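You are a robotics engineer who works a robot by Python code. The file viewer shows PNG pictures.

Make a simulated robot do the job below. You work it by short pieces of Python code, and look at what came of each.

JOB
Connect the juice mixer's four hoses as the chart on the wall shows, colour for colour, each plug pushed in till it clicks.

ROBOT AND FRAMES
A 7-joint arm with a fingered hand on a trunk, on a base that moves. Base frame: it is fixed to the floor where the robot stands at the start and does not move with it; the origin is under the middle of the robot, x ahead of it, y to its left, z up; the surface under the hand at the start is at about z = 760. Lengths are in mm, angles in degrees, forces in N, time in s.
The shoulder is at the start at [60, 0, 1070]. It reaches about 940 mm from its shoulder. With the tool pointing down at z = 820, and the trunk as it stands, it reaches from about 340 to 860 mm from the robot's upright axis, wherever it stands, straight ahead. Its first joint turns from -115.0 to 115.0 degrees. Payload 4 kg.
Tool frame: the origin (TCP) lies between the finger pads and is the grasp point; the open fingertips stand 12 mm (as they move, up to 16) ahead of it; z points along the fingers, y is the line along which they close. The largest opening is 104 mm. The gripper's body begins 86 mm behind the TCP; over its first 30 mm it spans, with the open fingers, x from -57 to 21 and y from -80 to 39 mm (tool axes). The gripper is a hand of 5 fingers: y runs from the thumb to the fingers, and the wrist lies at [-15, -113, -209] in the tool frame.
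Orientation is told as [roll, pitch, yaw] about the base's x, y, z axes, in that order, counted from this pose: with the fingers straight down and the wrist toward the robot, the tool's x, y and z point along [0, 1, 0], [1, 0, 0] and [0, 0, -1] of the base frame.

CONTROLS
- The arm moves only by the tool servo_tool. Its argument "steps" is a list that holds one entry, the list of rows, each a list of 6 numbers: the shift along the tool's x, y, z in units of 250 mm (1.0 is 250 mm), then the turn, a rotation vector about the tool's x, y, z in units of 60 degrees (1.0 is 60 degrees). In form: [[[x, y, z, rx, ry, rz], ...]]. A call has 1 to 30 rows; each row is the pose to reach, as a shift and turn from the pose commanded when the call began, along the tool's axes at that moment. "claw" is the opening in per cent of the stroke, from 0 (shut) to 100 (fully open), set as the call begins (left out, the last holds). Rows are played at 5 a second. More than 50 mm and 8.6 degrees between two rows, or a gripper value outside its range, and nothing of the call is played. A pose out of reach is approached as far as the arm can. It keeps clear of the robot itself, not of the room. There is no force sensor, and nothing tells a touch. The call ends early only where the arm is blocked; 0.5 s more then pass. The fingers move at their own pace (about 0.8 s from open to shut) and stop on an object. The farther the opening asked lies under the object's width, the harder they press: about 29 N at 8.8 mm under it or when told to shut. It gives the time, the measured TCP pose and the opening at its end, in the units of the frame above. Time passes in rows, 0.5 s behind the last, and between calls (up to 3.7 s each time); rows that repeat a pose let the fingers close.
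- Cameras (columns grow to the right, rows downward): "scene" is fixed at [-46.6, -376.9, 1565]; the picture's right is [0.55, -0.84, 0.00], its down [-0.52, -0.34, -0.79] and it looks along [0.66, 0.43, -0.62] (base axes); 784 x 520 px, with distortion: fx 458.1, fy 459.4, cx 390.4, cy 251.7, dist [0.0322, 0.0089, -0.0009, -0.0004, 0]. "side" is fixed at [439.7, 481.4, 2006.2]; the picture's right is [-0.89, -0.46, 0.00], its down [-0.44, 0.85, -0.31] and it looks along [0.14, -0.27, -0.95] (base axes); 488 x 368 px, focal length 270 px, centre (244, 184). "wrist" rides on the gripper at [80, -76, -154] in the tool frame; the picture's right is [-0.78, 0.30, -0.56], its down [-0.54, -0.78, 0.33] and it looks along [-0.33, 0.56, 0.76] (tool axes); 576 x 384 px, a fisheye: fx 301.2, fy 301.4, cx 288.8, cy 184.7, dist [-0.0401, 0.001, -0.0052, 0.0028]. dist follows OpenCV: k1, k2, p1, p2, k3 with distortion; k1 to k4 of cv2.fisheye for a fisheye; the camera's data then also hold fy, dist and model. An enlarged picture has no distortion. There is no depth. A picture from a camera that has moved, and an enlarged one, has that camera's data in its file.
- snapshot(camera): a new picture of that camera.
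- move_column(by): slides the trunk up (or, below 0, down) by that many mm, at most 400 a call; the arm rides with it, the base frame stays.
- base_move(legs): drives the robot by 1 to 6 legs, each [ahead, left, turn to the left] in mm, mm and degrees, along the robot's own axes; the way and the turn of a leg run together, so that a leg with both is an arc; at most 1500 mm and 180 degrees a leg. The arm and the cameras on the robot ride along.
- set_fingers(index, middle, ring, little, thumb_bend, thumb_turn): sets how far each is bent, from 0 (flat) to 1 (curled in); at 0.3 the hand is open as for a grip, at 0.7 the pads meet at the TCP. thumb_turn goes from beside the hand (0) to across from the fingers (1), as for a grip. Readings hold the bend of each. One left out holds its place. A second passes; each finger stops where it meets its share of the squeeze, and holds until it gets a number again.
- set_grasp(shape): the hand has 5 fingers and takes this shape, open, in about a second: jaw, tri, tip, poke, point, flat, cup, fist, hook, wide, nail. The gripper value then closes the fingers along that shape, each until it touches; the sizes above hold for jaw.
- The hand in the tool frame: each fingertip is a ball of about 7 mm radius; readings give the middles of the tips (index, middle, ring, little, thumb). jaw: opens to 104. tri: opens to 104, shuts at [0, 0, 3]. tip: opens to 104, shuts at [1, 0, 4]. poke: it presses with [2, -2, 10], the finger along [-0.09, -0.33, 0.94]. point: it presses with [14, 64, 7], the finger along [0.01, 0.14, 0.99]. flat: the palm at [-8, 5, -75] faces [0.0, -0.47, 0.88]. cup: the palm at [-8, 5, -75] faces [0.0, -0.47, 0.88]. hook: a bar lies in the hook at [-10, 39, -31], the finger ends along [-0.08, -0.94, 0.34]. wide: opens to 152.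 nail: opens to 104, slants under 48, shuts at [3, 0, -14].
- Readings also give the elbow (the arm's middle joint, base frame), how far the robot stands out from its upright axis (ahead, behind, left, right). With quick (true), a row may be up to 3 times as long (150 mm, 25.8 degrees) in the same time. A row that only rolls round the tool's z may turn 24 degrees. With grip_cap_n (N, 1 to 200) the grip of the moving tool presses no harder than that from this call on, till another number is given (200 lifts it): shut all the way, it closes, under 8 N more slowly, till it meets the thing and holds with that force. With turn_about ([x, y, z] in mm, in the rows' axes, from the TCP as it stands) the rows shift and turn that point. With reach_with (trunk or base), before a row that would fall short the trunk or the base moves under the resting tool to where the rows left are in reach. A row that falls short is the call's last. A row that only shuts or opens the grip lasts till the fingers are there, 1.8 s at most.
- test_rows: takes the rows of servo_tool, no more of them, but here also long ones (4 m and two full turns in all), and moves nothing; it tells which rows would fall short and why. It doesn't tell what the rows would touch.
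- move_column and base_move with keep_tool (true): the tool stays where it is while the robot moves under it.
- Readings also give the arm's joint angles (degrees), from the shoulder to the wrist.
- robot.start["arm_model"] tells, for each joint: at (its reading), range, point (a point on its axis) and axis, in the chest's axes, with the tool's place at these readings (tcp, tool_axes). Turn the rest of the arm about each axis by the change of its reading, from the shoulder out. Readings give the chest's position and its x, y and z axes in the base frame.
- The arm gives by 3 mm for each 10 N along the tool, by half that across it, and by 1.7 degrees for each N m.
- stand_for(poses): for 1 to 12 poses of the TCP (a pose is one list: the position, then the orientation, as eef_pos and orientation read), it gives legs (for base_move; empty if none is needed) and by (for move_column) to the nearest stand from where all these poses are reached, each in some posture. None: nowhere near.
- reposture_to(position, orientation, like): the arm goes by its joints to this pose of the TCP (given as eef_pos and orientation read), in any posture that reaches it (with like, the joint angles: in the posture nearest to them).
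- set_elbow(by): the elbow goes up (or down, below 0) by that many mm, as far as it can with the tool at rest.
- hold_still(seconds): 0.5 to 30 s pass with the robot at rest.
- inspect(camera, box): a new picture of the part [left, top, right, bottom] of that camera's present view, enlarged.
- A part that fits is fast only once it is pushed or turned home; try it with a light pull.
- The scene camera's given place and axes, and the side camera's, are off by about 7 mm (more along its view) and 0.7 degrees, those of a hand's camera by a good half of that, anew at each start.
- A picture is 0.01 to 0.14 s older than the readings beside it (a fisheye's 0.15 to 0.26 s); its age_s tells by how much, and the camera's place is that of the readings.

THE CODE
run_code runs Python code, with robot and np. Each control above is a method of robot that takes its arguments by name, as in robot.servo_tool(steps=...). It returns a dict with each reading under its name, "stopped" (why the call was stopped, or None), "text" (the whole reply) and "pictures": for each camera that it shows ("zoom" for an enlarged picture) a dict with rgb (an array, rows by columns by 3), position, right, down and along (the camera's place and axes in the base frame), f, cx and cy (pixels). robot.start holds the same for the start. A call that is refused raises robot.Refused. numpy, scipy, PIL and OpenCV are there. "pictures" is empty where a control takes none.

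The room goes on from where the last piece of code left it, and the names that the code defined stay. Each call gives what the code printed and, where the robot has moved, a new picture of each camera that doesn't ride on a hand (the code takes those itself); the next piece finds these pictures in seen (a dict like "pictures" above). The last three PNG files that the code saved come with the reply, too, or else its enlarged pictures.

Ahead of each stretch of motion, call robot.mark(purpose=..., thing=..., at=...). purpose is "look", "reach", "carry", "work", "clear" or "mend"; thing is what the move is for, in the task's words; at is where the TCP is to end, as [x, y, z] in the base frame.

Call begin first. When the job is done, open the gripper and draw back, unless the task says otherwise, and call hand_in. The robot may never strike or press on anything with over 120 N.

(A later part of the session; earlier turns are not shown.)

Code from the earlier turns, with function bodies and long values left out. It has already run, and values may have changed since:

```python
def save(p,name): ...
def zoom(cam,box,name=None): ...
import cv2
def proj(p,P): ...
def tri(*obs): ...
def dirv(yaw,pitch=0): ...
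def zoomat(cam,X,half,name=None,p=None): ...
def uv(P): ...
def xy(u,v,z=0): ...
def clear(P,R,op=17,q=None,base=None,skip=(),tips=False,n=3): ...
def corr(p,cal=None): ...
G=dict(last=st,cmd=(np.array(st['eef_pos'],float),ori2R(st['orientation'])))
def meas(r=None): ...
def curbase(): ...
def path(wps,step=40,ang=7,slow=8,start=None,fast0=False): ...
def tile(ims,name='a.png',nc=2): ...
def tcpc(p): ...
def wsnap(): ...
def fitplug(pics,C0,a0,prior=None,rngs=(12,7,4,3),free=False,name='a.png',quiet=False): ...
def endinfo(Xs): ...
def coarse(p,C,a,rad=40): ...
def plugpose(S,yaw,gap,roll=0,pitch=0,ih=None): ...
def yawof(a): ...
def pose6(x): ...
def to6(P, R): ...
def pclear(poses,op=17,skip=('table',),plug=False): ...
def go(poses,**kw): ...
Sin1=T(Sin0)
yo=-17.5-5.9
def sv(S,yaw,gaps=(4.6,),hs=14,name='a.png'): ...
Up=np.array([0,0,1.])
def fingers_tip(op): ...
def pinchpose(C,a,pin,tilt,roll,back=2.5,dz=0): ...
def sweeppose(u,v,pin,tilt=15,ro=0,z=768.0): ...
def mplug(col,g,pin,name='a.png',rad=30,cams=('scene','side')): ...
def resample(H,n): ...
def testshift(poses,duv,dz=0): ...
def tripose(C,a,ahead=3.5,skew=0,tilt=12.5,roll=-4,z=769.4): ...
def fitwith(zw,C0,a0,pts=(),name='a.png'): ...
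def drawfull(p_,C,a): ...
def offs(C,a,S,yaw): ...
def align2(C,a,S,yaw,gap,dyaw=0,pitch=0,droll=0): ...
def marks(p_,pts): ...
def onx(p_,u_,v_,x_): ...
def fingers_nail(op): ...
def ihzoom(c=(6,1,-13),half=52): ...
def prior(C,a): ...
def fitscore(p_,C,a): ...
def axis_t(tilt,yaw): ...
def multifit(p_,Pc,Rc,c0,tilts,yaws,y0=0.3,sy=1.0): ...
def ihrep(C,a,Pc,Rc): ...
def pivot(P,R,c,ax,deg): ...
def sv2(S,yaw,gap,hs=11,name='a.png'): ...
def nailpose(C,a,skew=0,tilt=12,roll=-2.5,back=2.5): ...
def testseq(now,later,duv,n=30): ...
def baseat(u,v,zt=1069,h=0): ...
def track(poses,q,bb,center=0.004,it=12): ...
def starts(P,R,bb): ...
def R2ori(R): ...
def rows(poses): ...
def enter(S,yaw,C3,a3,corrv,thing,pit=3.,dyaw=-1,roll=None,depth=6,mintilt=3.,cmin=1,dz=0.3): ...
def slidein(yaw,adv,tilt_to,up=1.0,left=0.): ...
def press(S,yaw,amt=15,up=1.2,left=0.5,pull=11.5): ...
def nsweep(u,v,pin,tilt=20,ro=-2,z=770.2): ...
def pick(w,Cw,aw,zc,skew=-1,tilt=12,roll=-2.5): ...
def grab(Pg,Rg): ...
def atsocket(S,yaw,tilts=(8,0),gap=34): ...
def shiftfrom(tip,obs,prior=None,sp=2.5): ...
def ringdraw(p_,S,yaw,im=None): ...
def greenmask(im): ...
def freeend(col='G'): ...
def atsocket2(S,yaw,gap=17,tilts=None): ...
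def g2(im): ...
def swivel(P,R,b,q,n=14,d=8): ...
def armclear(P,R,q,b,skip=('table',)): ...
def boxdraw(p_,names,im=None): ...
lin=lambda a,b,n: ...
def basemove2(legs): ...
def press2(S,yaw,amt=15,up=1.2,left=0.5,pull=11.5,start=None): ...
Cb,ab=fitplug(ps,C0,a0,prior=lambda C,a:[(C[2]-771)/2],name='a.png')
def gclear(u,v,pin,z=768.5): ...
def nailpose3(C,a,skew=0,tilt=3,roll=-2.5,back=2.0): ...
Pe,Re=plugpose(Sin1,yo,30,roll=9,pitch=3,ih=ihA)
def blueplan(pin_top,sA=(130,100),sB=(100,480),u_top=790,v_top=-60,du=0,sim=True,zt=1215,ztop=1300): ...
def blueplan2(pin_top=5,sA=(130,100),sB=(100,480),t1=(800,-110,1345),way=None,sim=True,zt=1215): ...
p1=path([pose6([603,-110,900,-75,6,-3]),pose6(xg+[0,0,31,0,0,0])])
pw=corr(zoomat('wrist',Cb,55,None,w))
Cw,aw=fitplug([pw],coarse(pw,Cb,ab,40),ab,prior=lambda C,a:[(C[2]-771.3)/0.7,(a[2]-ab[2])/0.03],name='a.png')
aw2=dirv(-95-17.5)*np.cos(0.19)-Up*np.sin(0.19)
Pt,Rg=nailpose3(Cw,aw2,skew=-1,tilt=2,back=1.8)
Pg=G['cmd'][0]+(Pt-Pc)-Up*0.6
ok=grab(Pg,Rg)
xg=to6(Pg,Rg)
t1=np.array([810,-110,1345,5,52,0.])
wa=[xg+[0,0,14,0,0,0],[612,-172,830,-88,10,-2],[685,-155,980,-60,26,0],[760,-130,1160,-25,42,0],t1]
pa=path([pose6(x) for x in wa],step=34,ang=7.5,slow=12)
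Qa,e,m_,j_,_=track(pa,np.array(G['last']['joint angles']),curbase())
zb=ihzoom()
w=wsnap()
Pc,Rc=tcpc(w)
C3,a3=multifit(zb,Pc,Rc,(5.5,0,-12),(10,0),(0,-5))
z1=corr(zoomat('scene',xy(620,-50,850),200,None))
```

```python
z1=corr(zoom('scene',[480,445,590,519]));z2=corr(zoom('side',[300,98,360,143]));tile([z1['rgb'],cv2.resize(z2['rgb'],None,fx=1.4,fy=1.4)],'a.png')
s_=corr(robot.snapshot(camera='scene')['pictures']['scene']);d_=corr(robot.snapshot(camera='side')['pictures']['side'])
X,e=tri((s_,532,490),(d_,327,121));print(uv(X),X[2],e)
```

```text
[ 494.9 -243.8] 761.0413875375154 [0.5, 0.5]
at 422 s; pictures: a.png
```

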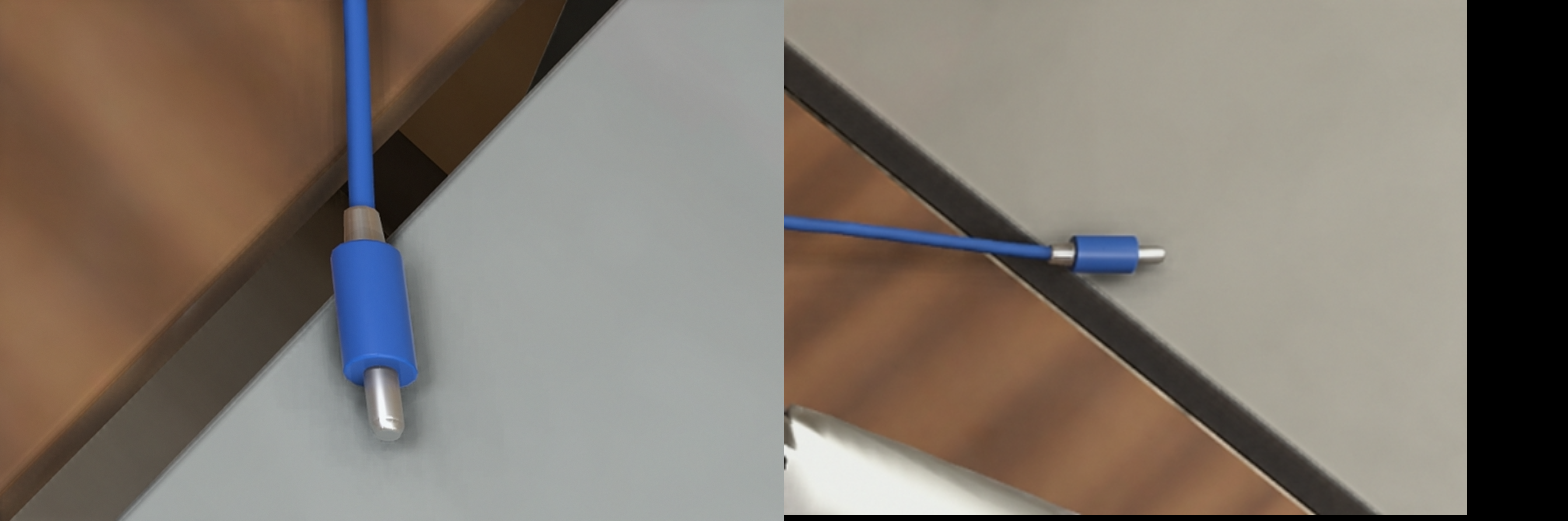

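```python
wa2=[[712,-160,1280,-14,48,0],[725,-140,1355,-4,52,0],[810,-70,1350,5,52,0]]
pa=path([pose6(x) for x in wa2],step=26,ang=6,slow=10)
Qa,e,m_,j_,_=track(pa,np.array(G['last']['joint angles']),curbase());print(e,m_,j_,pclear(pa,12,plug=True).min())
go(pa)
zb=ihzoom();w=wsnap();Pc,Rc=tcpc(w);C3,a3=multifit(zb,Pc,Rc,(5.5,0,-12),(10,0),(0,-5));ihrep(C3,a3,Pc,Rc);print(G['last']['fingertips'])
z1=corr(zoomat('scene',xy(680,-100,800),120,None));tile([z1['rgb'],drawfull(zb,C3,a3)],'a.png')
```

```text
1.1217059152590262e-06 45.08585594661176 4.413202960117019 86.7619672558742
t 425.8 pos [751.8, -309.9, 1348.3] ori [51.9, 0.1, -102.4] w 9.8 q [-13.6, 32.5, -64.6, 83.2, 18.4, 22.6, 77.3] base [145.3, 64.6, -0.1] 1215.9 stopped None
scores [np.int64(76), np.int64(76), np.int64(72), np.int64(36)]
tool c [  6.2  -0.2 -13.3] tilt 7.7 yaw -4.2 tip [33.7 -2.2 -9.5]
[[3.4, 11.4, -12.4], [-7.5, -3.6, -59.6], [-24.1, -3.7, -65.0], [-37.2, -4.5, -70.8], [3.5, -13.6, -15.0]]
at 427 s; pictures: scene, side, a.png
```

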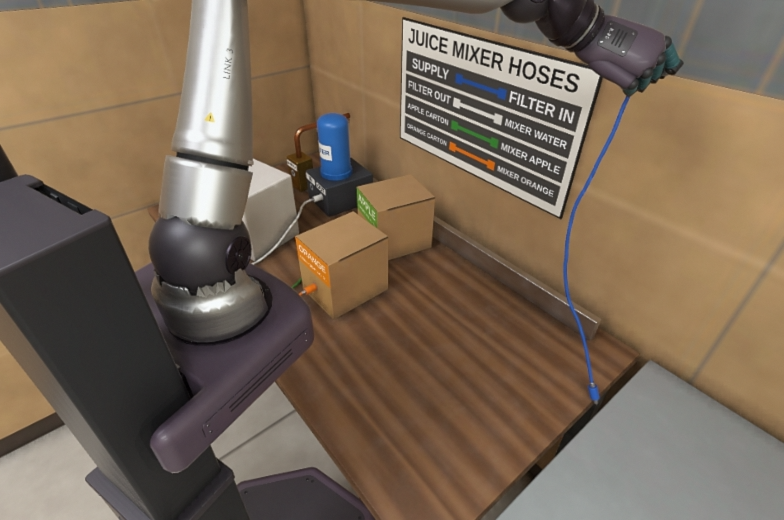

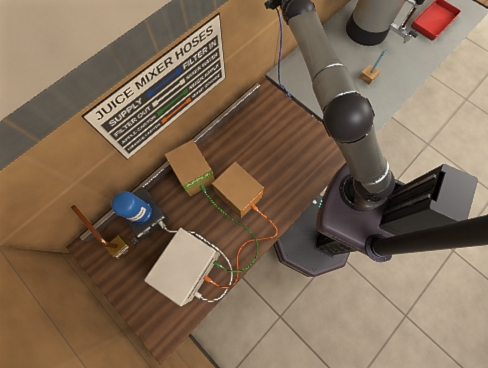

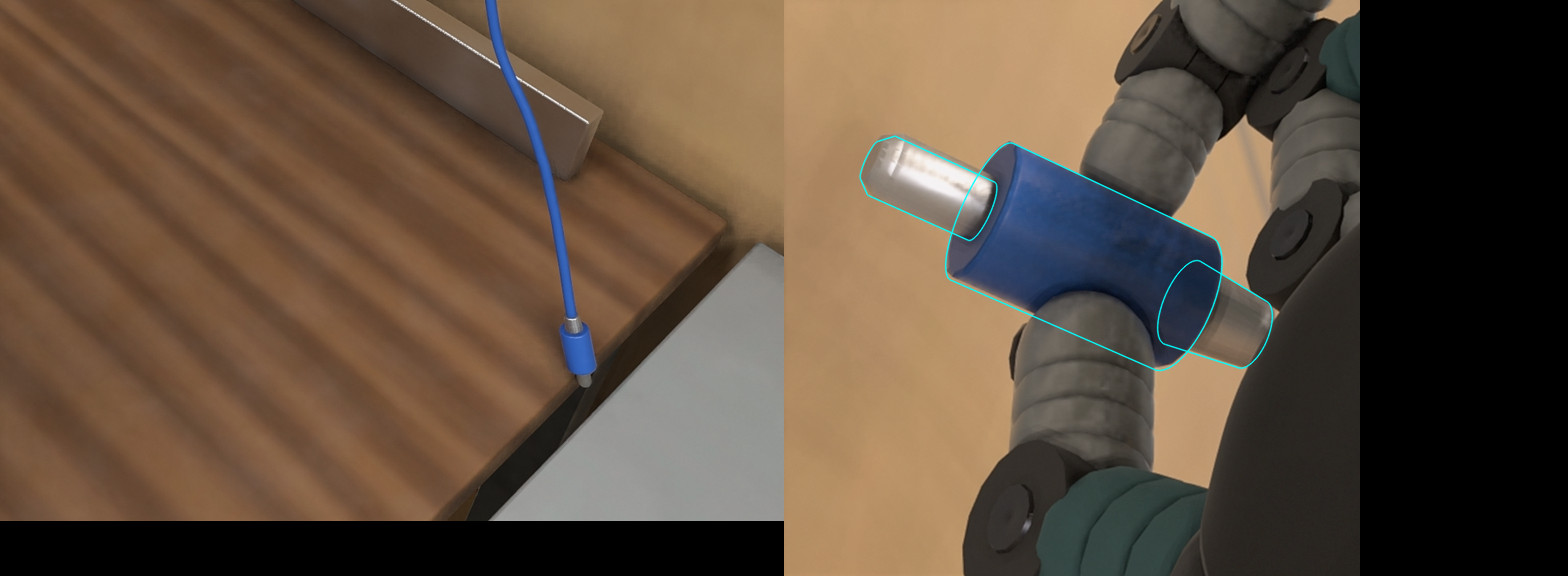

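```python
basemove2([np.array([108,455.])-uv(curbase())])
zb=ihzoom();w=wsnap();Pc,Rc=tcpc(w);C3,a3=multifit(zb,Pc,Rc,(5.5,0,-12),(10,0),(0,-5));ihrep(C3,a3,Pc,Rc);print(G['last']['fingertips'])
z1=corr(zoomat('scene',xy(700,200,850),110,None));z2=corr(zoomat('side',xy(700,250,850),60,None));tile([z1['rgb'],cv2.resize(z2['rgb'],None,fx=1.4,fy=1.4)],'a.png')
```

```text
t 429.7 pos [846.0, 30.7, 1348.6] ori [52.0, 0.0, -102.0] w 9.8 q [-13.5, 32.5, -64.5, 83.1, 18.4, 22.6, 77.3] base [232.1, 402.3, -0.0] 1215.6 stopped None
base uv [100.4 453.5] hand [ 797.6  283.7 1348.6    5.5   52.     0. ]
scores [np.int64(74), np.int64(68), np.int64(66), np.int64(43)]
tool c [  6.3  -0.2 -12.9] tilt 7.9 yaw -2.7 tip [33.8 -1.5 -9.1]
[[3.4, 11.4, -12.4], [-7.5, -3.6, -59.6], [-24.1, -3.7, -65.0], [-37.2, -4.5, -70.8], [3.5, -13.6, -15.0]]
at 431 s; pictures: scene, side, a.png
```

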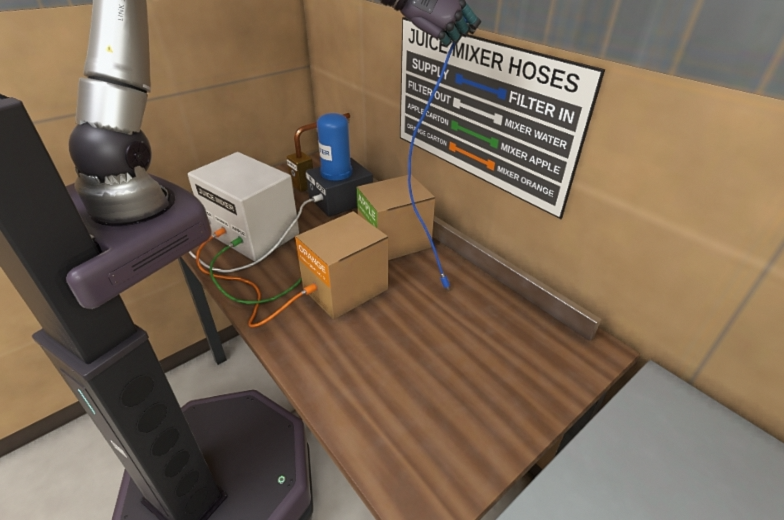

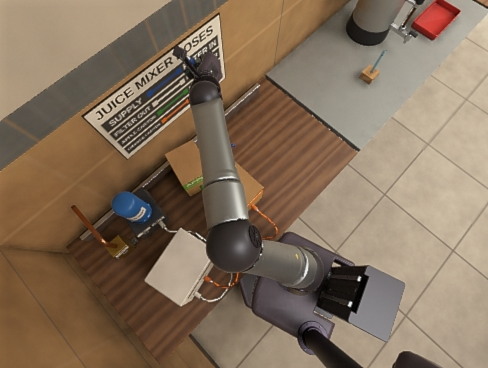

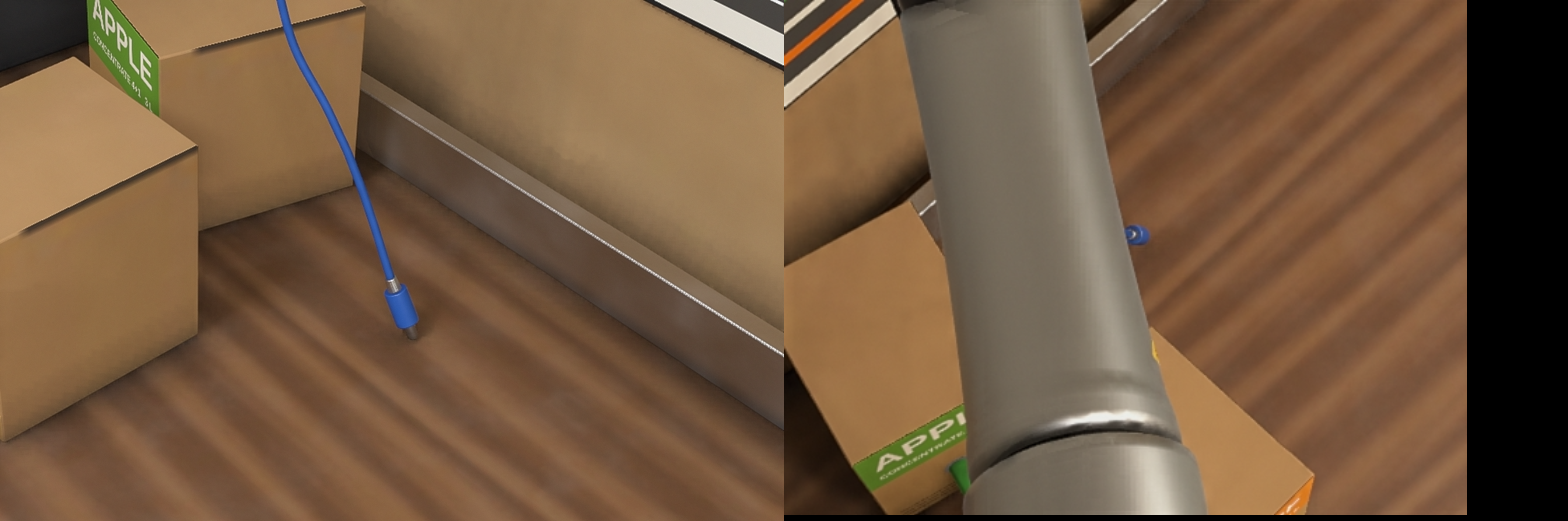

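```python
X,e=tri((z1,402,308),(z2,251.4,168));print('free plug',uv(X),X[2],e)
wb=[[755,335,1315,5,51,0],[715,420,1262,5,49,0]]
pb=path([pose6(x) for x in wb],step=26,ang=6,slow=12)
Qa,e,m_,j_,_=track(pb,np.array(G['last']['joint angles']),curbase());print(e,m_,j_,Qa[-1].round())
go(pb)
z1=corr(zoomat('scene',xy(660,330,880),110,None));z2=corr(zoomat('side',xy(660,330,850),60,None));tile([z1['rgb'],cv2.resize(z2['rgb'],None,fx=1.4,fy=1.4)],'a.png')
```

```text
free plug [734.5 209.4] 783.5375383624284 [0.3, 0.3]
2.116735559407311e-07 45.942241730567744 5.762277350602762 [-50.  42. -86. 106.  16.  19.  94.]
t 433.6 pos [808.3, 186.3, 1262.1] ori [48.9, 0.1, -102.5] w 9.5 q [-51.1, 41.2, -86.6, 107.0, 16.9, 19.0, 92.3] base [232.1, 402.5, -0.0] 1215.9 stopped None
at 434 s; pictures: scene, side, a.png
```

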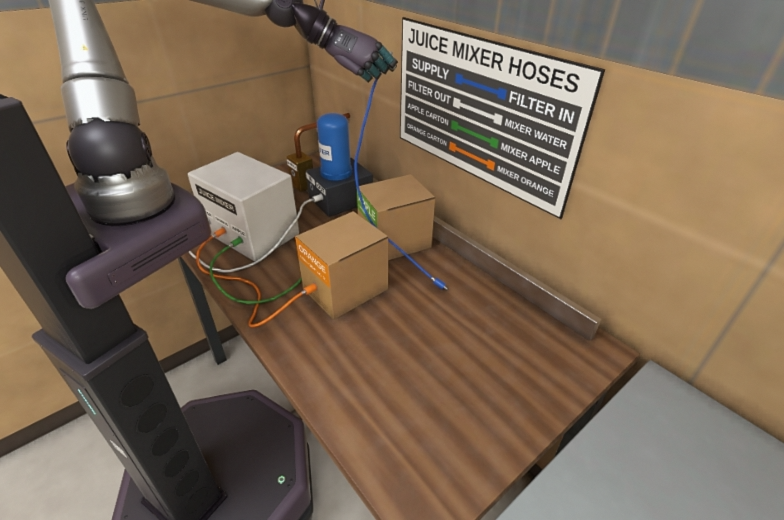

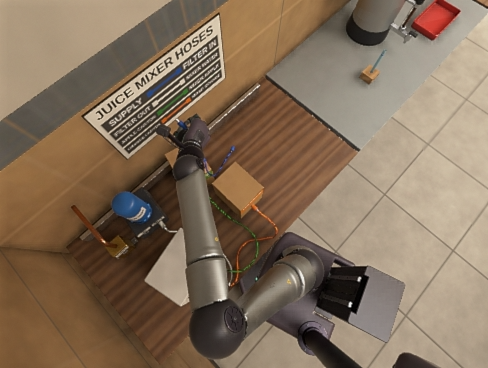

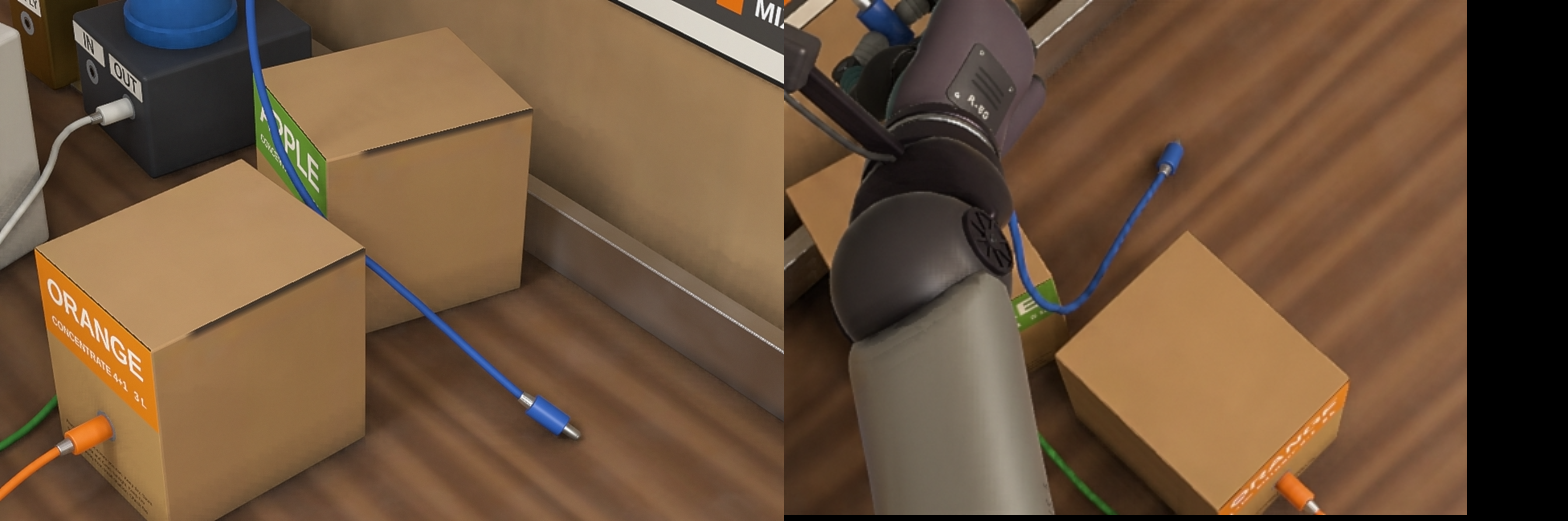

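```python
G['ih']=(np.array([6.2,-0.2,-13.1]),axis_t(7.5,-3.5));A=dirv(yo);Lf=dirv(yo+90)
Pe,Re=plugpose(Sin1,yo,26,roll=10,pitch=2.5);xe=to6(Pe,Re);print(xe,clear(Pe,Re,12,tips=True))
wb=[[680,540,1160,5,44,1],[655,665,1040,4,32,4],[640,755,935,0,16,8],[634,780,868,-5,10,10],xe]
pb=path([pose6(x) for x in wb],step=28,ang=6)
b1=curbase();Qb,e,m_,j_,_=track(pb,np.array(G['last']['joint angles']),b1);print(e,m_,j_,Qb[-1].round(),len(pb))
for p_,q_ in zip(pb,Qb):print(to6(*p_).round(),clear(*p_,12,tips=True,n=2),armclear(*p_,q_,b1))
print(robot.test_rows(steps=[rows(pb[:30])])['text'][:100])
```

```text
[632.5 785.2 805.8  -9.5   9.4  10.1] [('mixer', 19), ('pipe', 38), ('cyl', 44)]
3.682192601538721e-06 39.487574686536476 4.628885207770921 [-47.  92. -54.  54.  38.  68. 133.] 24
[ 712.  430. 1254.    5.   49.    0.] [('wall', 213), ('cyl', 304)] ('mixer', 321)
[ 707.  447. 1240.    5.   48.    0.] [('wall', 218), ('cyl', 284)] ('mixer', 321)
[ 701.  468. 1223.    5.   47.    0.] [('wall', 224), ('cyl', 260)] ('lwall', 312)
[ 695.  488. 1206.    5.   46.    1.] [('wall', 230), ('cyl', 235)] ('lwall', 299)
[ 689.  509. 1188.    5.   45.    1.] [('cyl', 211), ('wall', 235)] ('lwall', 287)
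[ 683.  529. 1170.    5.   44.    1.] [('cyl', 187), ('apple', 239)] ('lwall', 276)
[ 678.  549. 1152.    5.   43.    1.] [('cyl', 164), ('mixer', 222)] ('lwall', 267)
[ 673.  569. 1134.    5.   41.    2.] [('cyl', 142), ('mixer', 198)] ('lwall', 260)
[ 669.  589. 1115.    5.   39.    2.] [('cyl', 121), ('mixer', 175)] ('lwall', 254)
[ 665.  609. 1096.    5.   38.    3.] [('cyl', 101), ('mixer', 152)] ('cyl', 247)
[ 661.  628. 1077.    4.   36.    3.] [('cyl', 84), ('mixer', 129)] ('cyl', 235)
[ 658.  648. 1058.    4.   34.    4.] [('cyl', 71), ('mixer', 107)] ('cyl', 223)
[ 655.  667. 1038.    4.   32.    4.] [('cyl', 64), ('mixer', 87)] ('cyl', 212)
[ 651.  686. 1019.    3.   29.    5.] [('cyl', 61), ('mixer', 71)] ('cyl', 201)
[648. 705. 999.   3.  26.   6.] [('mixer', 57), ('cyl', 62)] ('cyl', 191)
[646. 724. 979.   2.  22.   7.] [('mixer', 45), ('cyl', 64)] ('cyl', 181)
[643. 741. 958.   1.  19.   7.] [('mixer', 35), ('cyl', 65)] ('mixer', 169)
[640. 755. 934.  -0.  16.   8.] [('mixer', 24), ('cyl', 68)] ('mixer', 155)
[637. 767. 910.  -2.  14.   9.] [('mixer', 20), ('cyl', 61)] ('mixer', 138)
[635. 777. 884.  -4.  11.  10.] [('mixer', 18), ('cyl', 50)] ('mixer', 121)
[634. 781. 857.  -6.  10.  10.] [('mixer', 19), ('cyl', 47)] ('mixer', 102)
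[633. 784. 834.  -7.  10.  10.] [('mixer', 19), ('pipe', 45)] ('mixer', 83)
[633. 785. 817.  -9.   9.  10.] [('mixer', 19), ('pipe', 39)] ('mixer', 70)
[633. 785. 806.  -9.   9.  10.] [('mixer', 19), ('pipe', 38)] ('mixer', 62)
every row is in reach
fingertips at the last pose, as now bent (base frame): [[834.0, 547.0, 818.0],
at 434 s; pictures: scene, side
```

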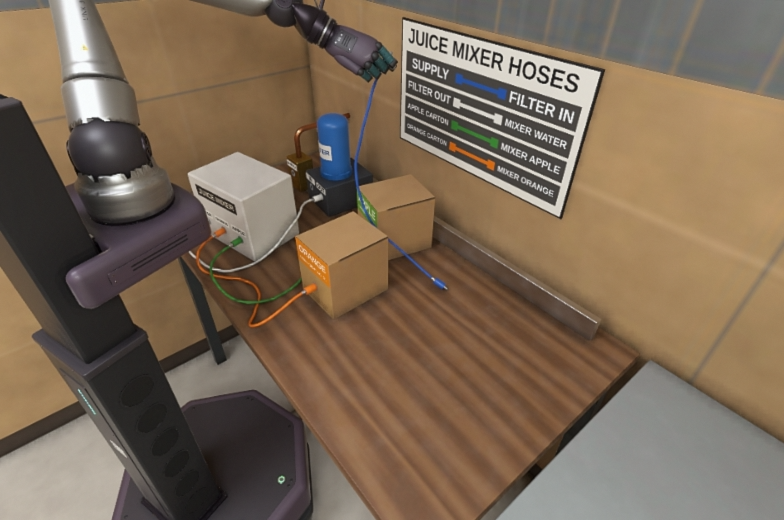

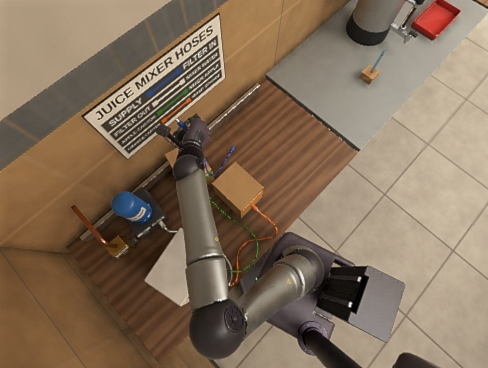

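```python
robot.mark(purpose='carry',thing='blue hose plug',at=[float(x) for x in Pe])
go(pb)
C3,a3=atsocket2(Sin1,yo,26);print(G['last']['fingertips'])
z1=corr(zoomat('scene',xy(690,260,770),50,None));z2=corr(zoomat('side',xy(650,450,800),75,None));tile([z1['rgb'],cv2.resize(z2['rgb'],None,fx=1.4,fy=1.4)],'b.png')
```

```text
t 439.1 pos [839.6, 558.6, 806.1] ori [9.0, 10.1, -117.2] w 6.7 q [-47.3, 90.5, -51.6, 56.6, 36.5, 66.3, 132.5] base [232.1, 402.5, -0.0] 1214.8 stopped None
scores [np.int64(41), np.int64(37), np.int64(36), np.int64(32), np.int64(31), np.int64(27)]
tool c [  4.5  -0.2 -10.6] tilt 11.2 yaw -2.5 tip [31.7 -1.4 -5.3]
tip off (along,left,up) [-26.9, 1.0, -2.8] yaw err -0.9 pitch -1.7
cam-meas [0.2 0.5 1.6] meas-cmd [ 0.2 -0.   0.3]
[[2.4, 11.0, -11.9], [-7.5, -3.6, -59.6], [-24.1, -3.7, -65.0], [-37.2, -4.5, -70.8], [0.9, -13.6, -14.6]]
at 440 s; pictures: scene, side, a.png, b.png
```

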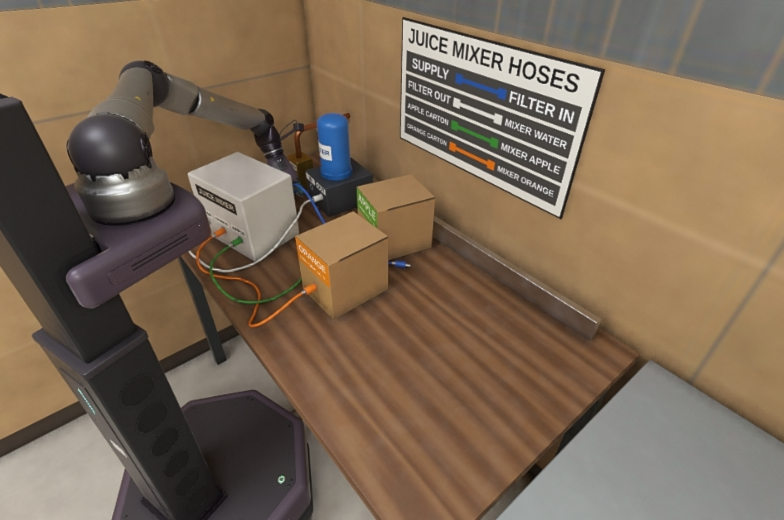

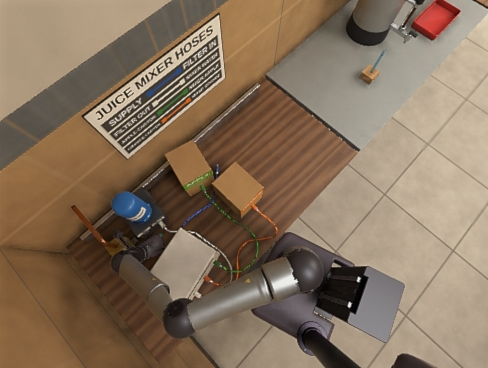

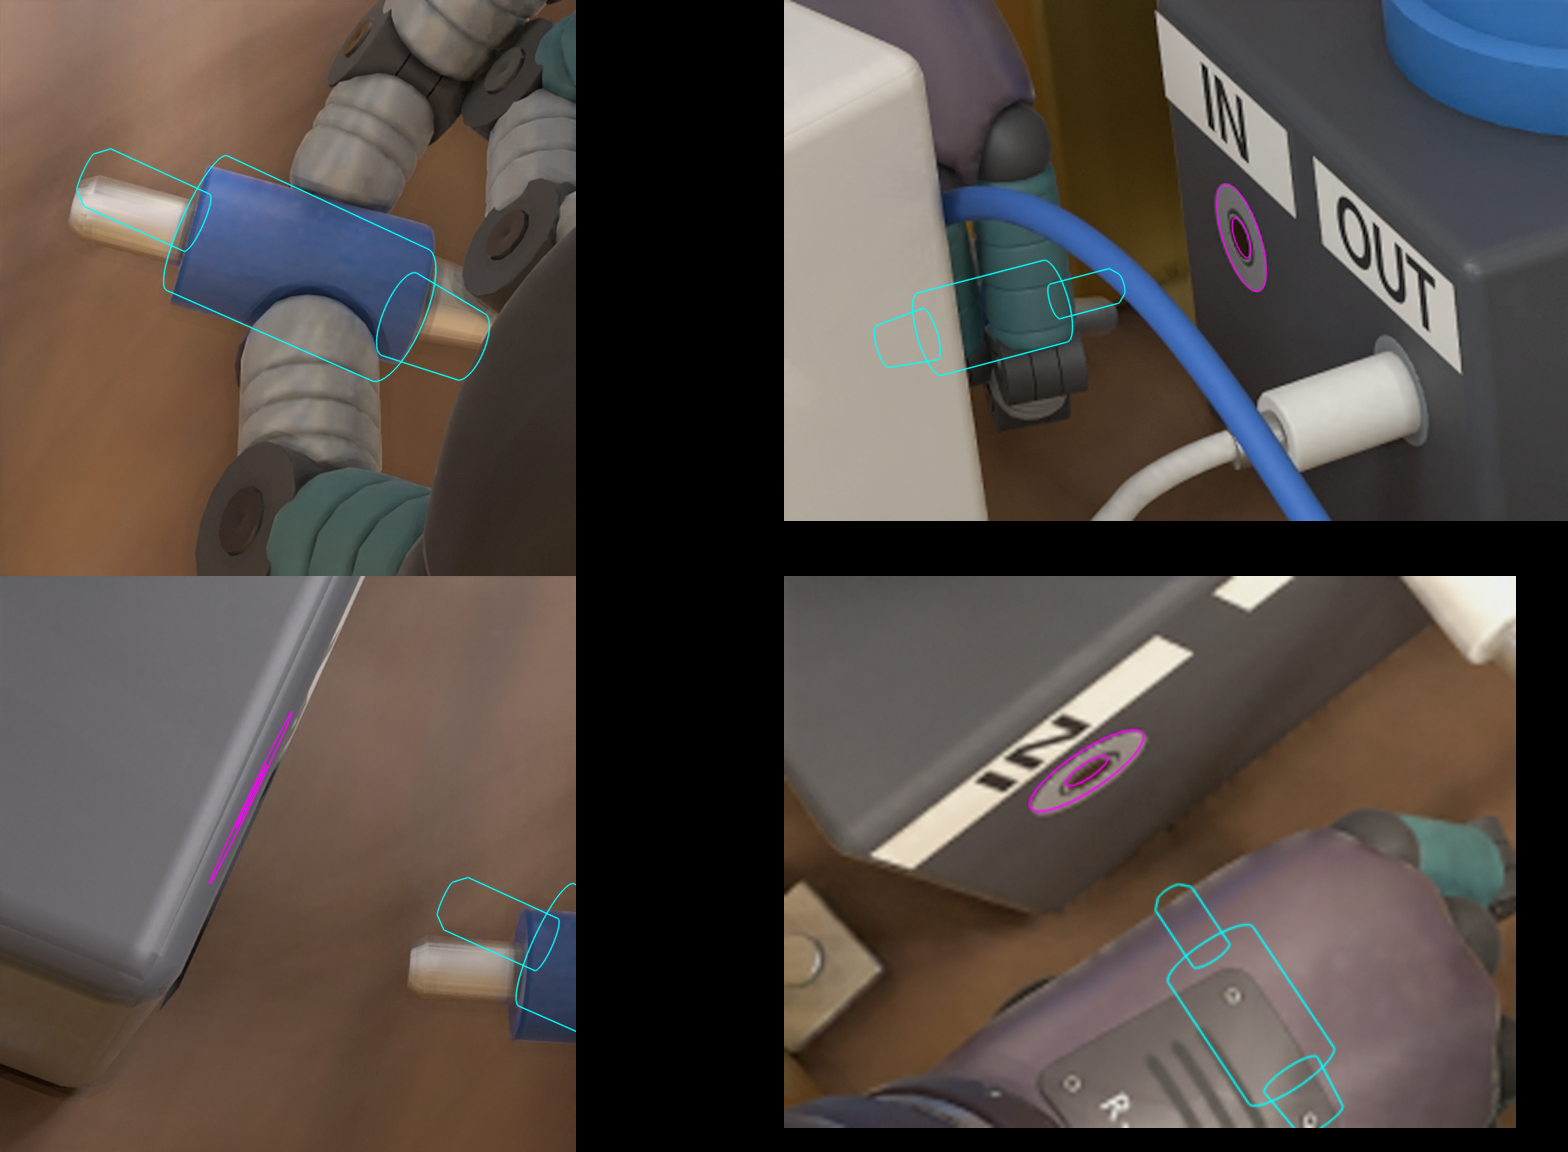

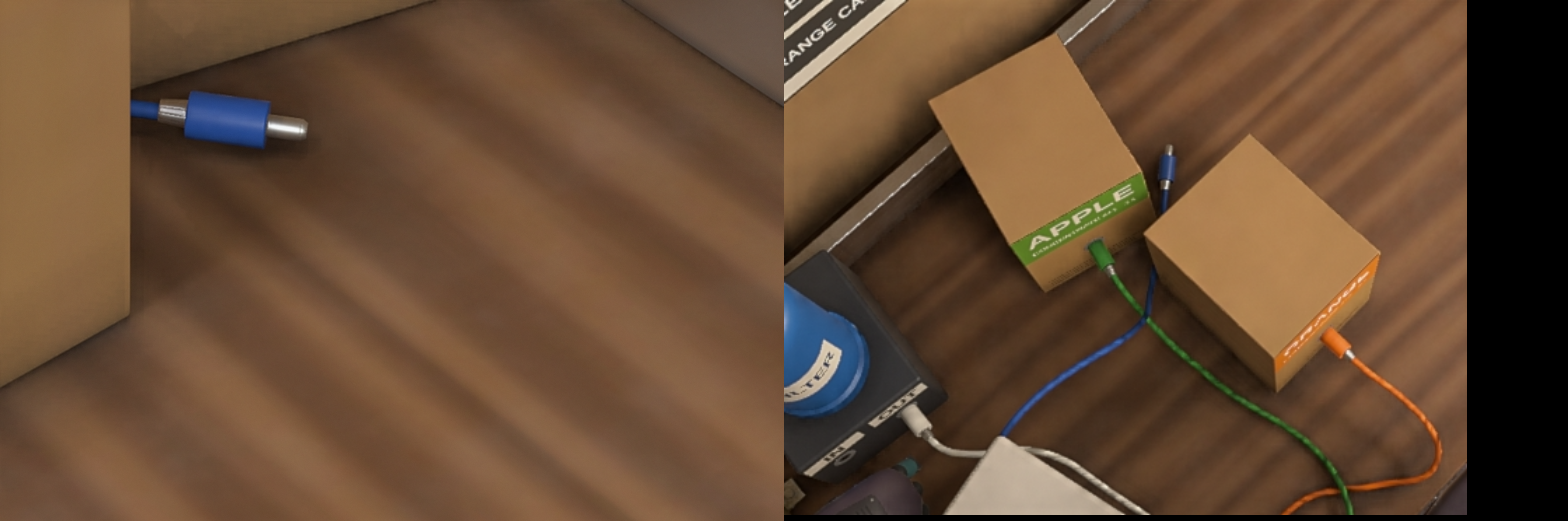

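```python
zb=ihzoom(half=70);w=wsnap();Pc,Rc=tcpc(w)
z_e=corr(zoomat('scene',Sin1-A*50,25,None));z_d=corr(zoomat('side',Sin1-A*60-Lf*60,25,None))
tile([zb['rgb'],z_e['rgb'],w['rgb'],cv2.resize(z_d['rgb'],None,fx=1.5,fy=1.5)],'a.png')
```

```text
at 440 s; pictures: a.png
```

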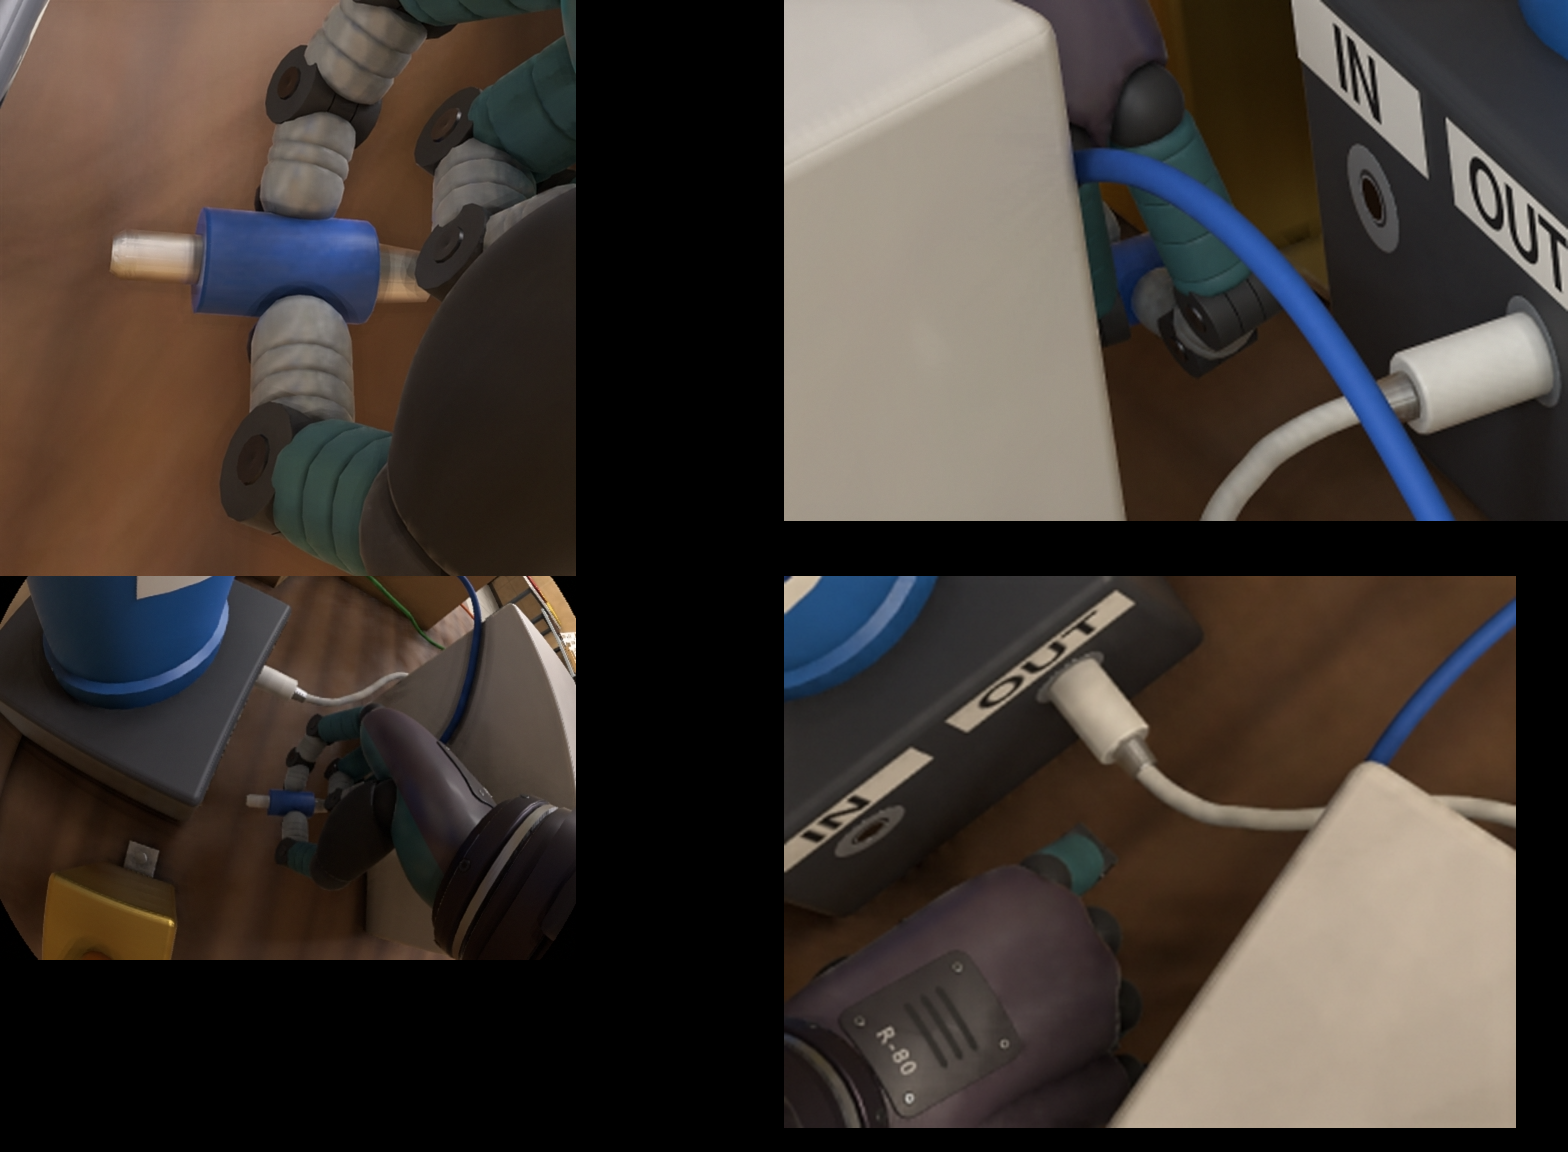

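```python
r_=robot.snapshot(camera='wrist');print(r_.get('fingertips'),r_.get('gripper_width'),list(r_.keys()))
zb=ihzoom((8,0,-12),56);w=wsnap();Pc,Rc=tcpc(w)
C3,a3=multifit(zb,Pc,Rc,(7,0,-11),(0,12,22),(-12,-20,-28));ihrep(C3,a3,Pc,Rc);offs(C3,a3,Sin1,yo)
z_e=corr(zoomat('scene',Sin1-A*35,13,None))
tile([drawfull(zb,C3,a3),ringdraw(z_e,Sin1,yo,drawfull(z_e,C3,a3))],'a.png')
```

```text
None None ['stopped', 'text', 'taken', 'pictures']
scores [np.int64(85), np.int64(84), np.int64(72), np.int64(59), np.int64(58), np.int64(54), np.int64(34), np.int64(32), np.int64(26)]
tool c [ 6.1  0.  -9.2] tilt 19.0 yaw -19.3 tip [30.8 -9.2 -0.7]
tip off (along,left,up) [-26.5, 9.4, -6.0] yaw err 17.2 pitch -5.9
at 440 s; pictures: a.png
```

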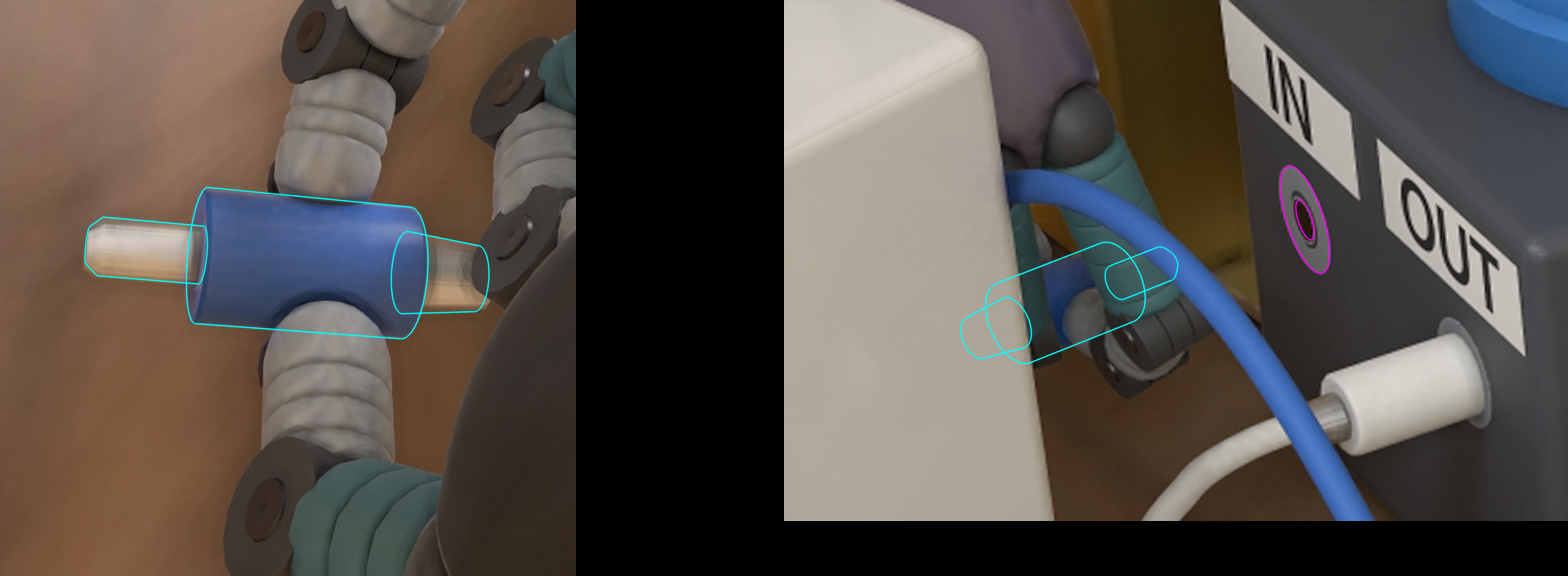

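```python
cv_=np.array([0,0,-1.0])
for dr in (0,-4,-8):
    Pa,Ra=align2(C3+cv_,a3,Sin1,yo,0,dyaw=5,pitch=-1,droll=dr);print(dr,to6(Pa,Ra),clear(Pa-A*10,Ra,12,tips=True),clear(Pa+A*7,Ra,12,tips=True))
Pa,Ra=align2(C3+cv_,a3,Sin1,yo,0,dyaw=5,pitch=-1,droll=-4)
pp=path([(Pa-A*10,Ra)],step=8,ang=3.5,slow=4);print(len(pp),pclear(pp,12).round())
robot.mark(purpose='carry',thing='blue hose plug',at=[float(x) for x in Pa])
if pclear(pp,12).min()>6:
    go(pp)
    G['ih']=(Rc.T@(C3-Pc),Rc.T@a3);C3,a3=atsocket2(Sin1,yo,10);print(G['last']['fingertips'])
```

```text
0 [658.7 779.7 810.1 -20.7  14.3  11.1] [('filter', 27), ('cyl', 27), ('mixer', 28)] [('filter', 10), ('cyl', 16), ('supply', 31)]
-4 [658.7 778.9 809.9 -20.4  15.7   7.4] [('filter', 27), ('mixer', 29), ('supply', 37)] [('filter', 10), ('cyl', 27), ('supply', 28)]
-8 [658.6 778.1 809.8 -20.2  17.    3.6] [('filter', 27), ('pipe', 28), ('mixer', 30)] [('filter', 10), ('supply', 25), ('pipe', 28)]
6 [20. 22. 24. 26. 28. 27.]
t 442.0 pos [852.8, 549.0, 810.5] ori [15.6, 7.4, -127.8] w 6.2 q [-45.1, 94.4, -55.1, 47.9, 35.7, 74.3, 148.0] base [232.1, 402.5, -0.0] 1214.8 stopped None
scores [np.int64(80), np.int64(69), np.int64(59), np.int64(55), np.int64(47), np.int64(40)]
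tool c [ 4.7 -0.3 -9.2] tilt 25.8 yaw -13.1 tip [29.  -6.6  2.5]
tip off (along,left,up) [-11.6, -3.7, -4.0] yaw err 0.0 pitch -8.1
cam-meas [-0.  -1.5  0. ] meas-cmd [-0.4  0.2  0.6]
[[4.0, 11.3, -12.5], [-7.5, -3.6, -59.6], [-24.1, -3.7, -65.0], [-37.2, -4.5, -70.8], [1.2, -16.0, -14.0]]
at 446 s; pictures: scene, side, a.png
```

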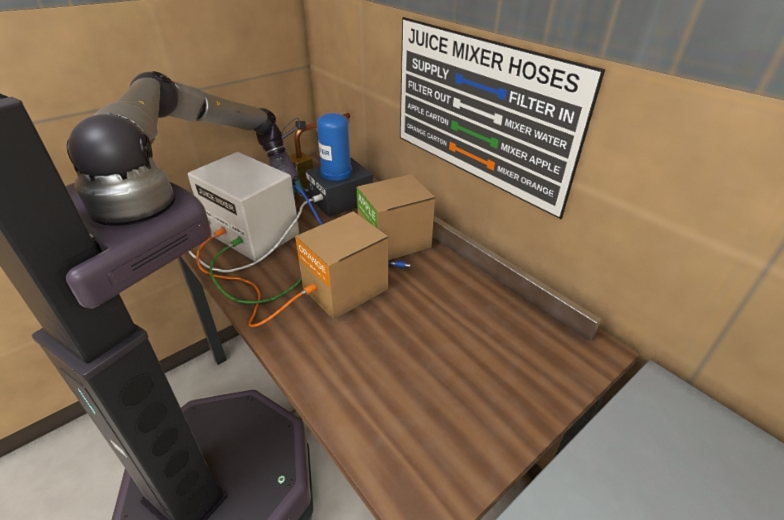

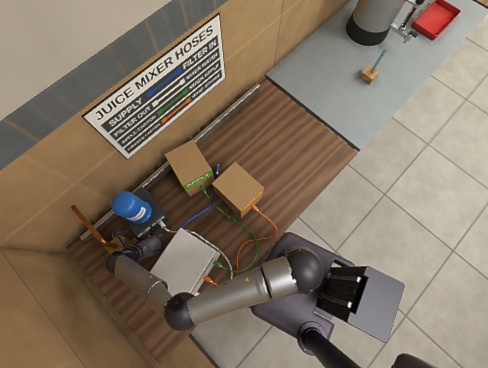

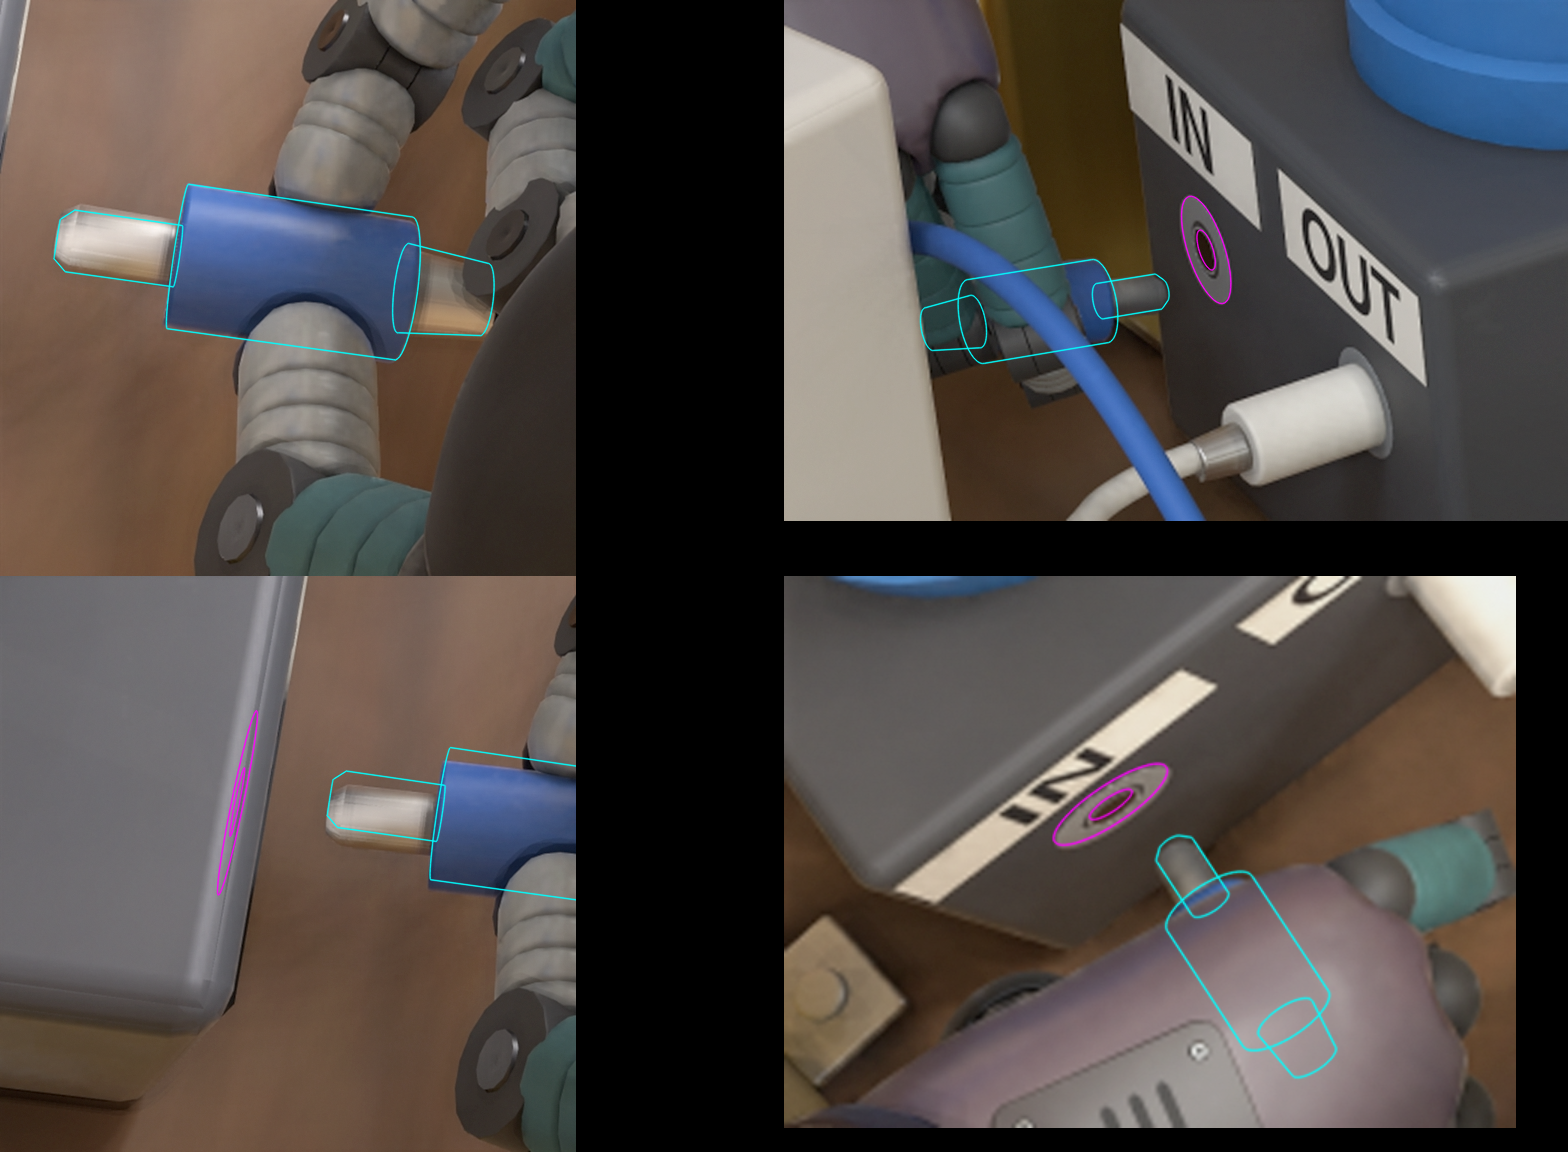

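```python
z_e=corr(zoomat('scene',Sin1-A*15,11,None));z_d=corr(zoomat('side',Sin1-A*15,7,None));zb=ihzoom();w=wsnap();Pc,Rc=tcpc(w)
C4,a4=fitplug([zb],C3,a3,prior=lambda C,a:[(Rc[:,1]@(C-Pc)-0.0)/1.0],name=None,rngs=(12,7,3),quiet=True);ihrep(C4,a4,Pc,Rc);offs(C4,a4,Sin1,yo);print(fitscore(zb,C4,a4),to6(Pc,Rc))
tile([ringdraw(z_e,Sin1,yo,drawfull(z_e,C3,a3)),cv2.resize(ringdraw(z_d,Sin1,yo,drawfull(z_d,C3,a3)),None,fx=1.5,fy=1.5),drawfull(zb,C4,a4)],'a.png')
for d in (A,Lf,Up):print(proj(z_e,Sin1+d)-proj(z_e,Sin1),(proj(z_d,Sin1+d)-proj(z_d,Sin1))*1.5)
```

```text
tool c [ 3.9 -0.2 -7.3] tilt 25.9 yaw -14.3 tip [28.1 -7.1  4.4]
tip off (along,left,up) [-12.0, -2.6, -6.2] yaw err 1.3 pitch -8.1
81 [648.6 778.8 810.4 -20.3  15.5   7.5]
[ 4.4 -1.3] [-3.  -4.3]
[-2.1 -2.1] [-4.7  3.5]
[-0.5 -4.3] [-1.9 -0.7]
at 446 s; pictures: a.png
```

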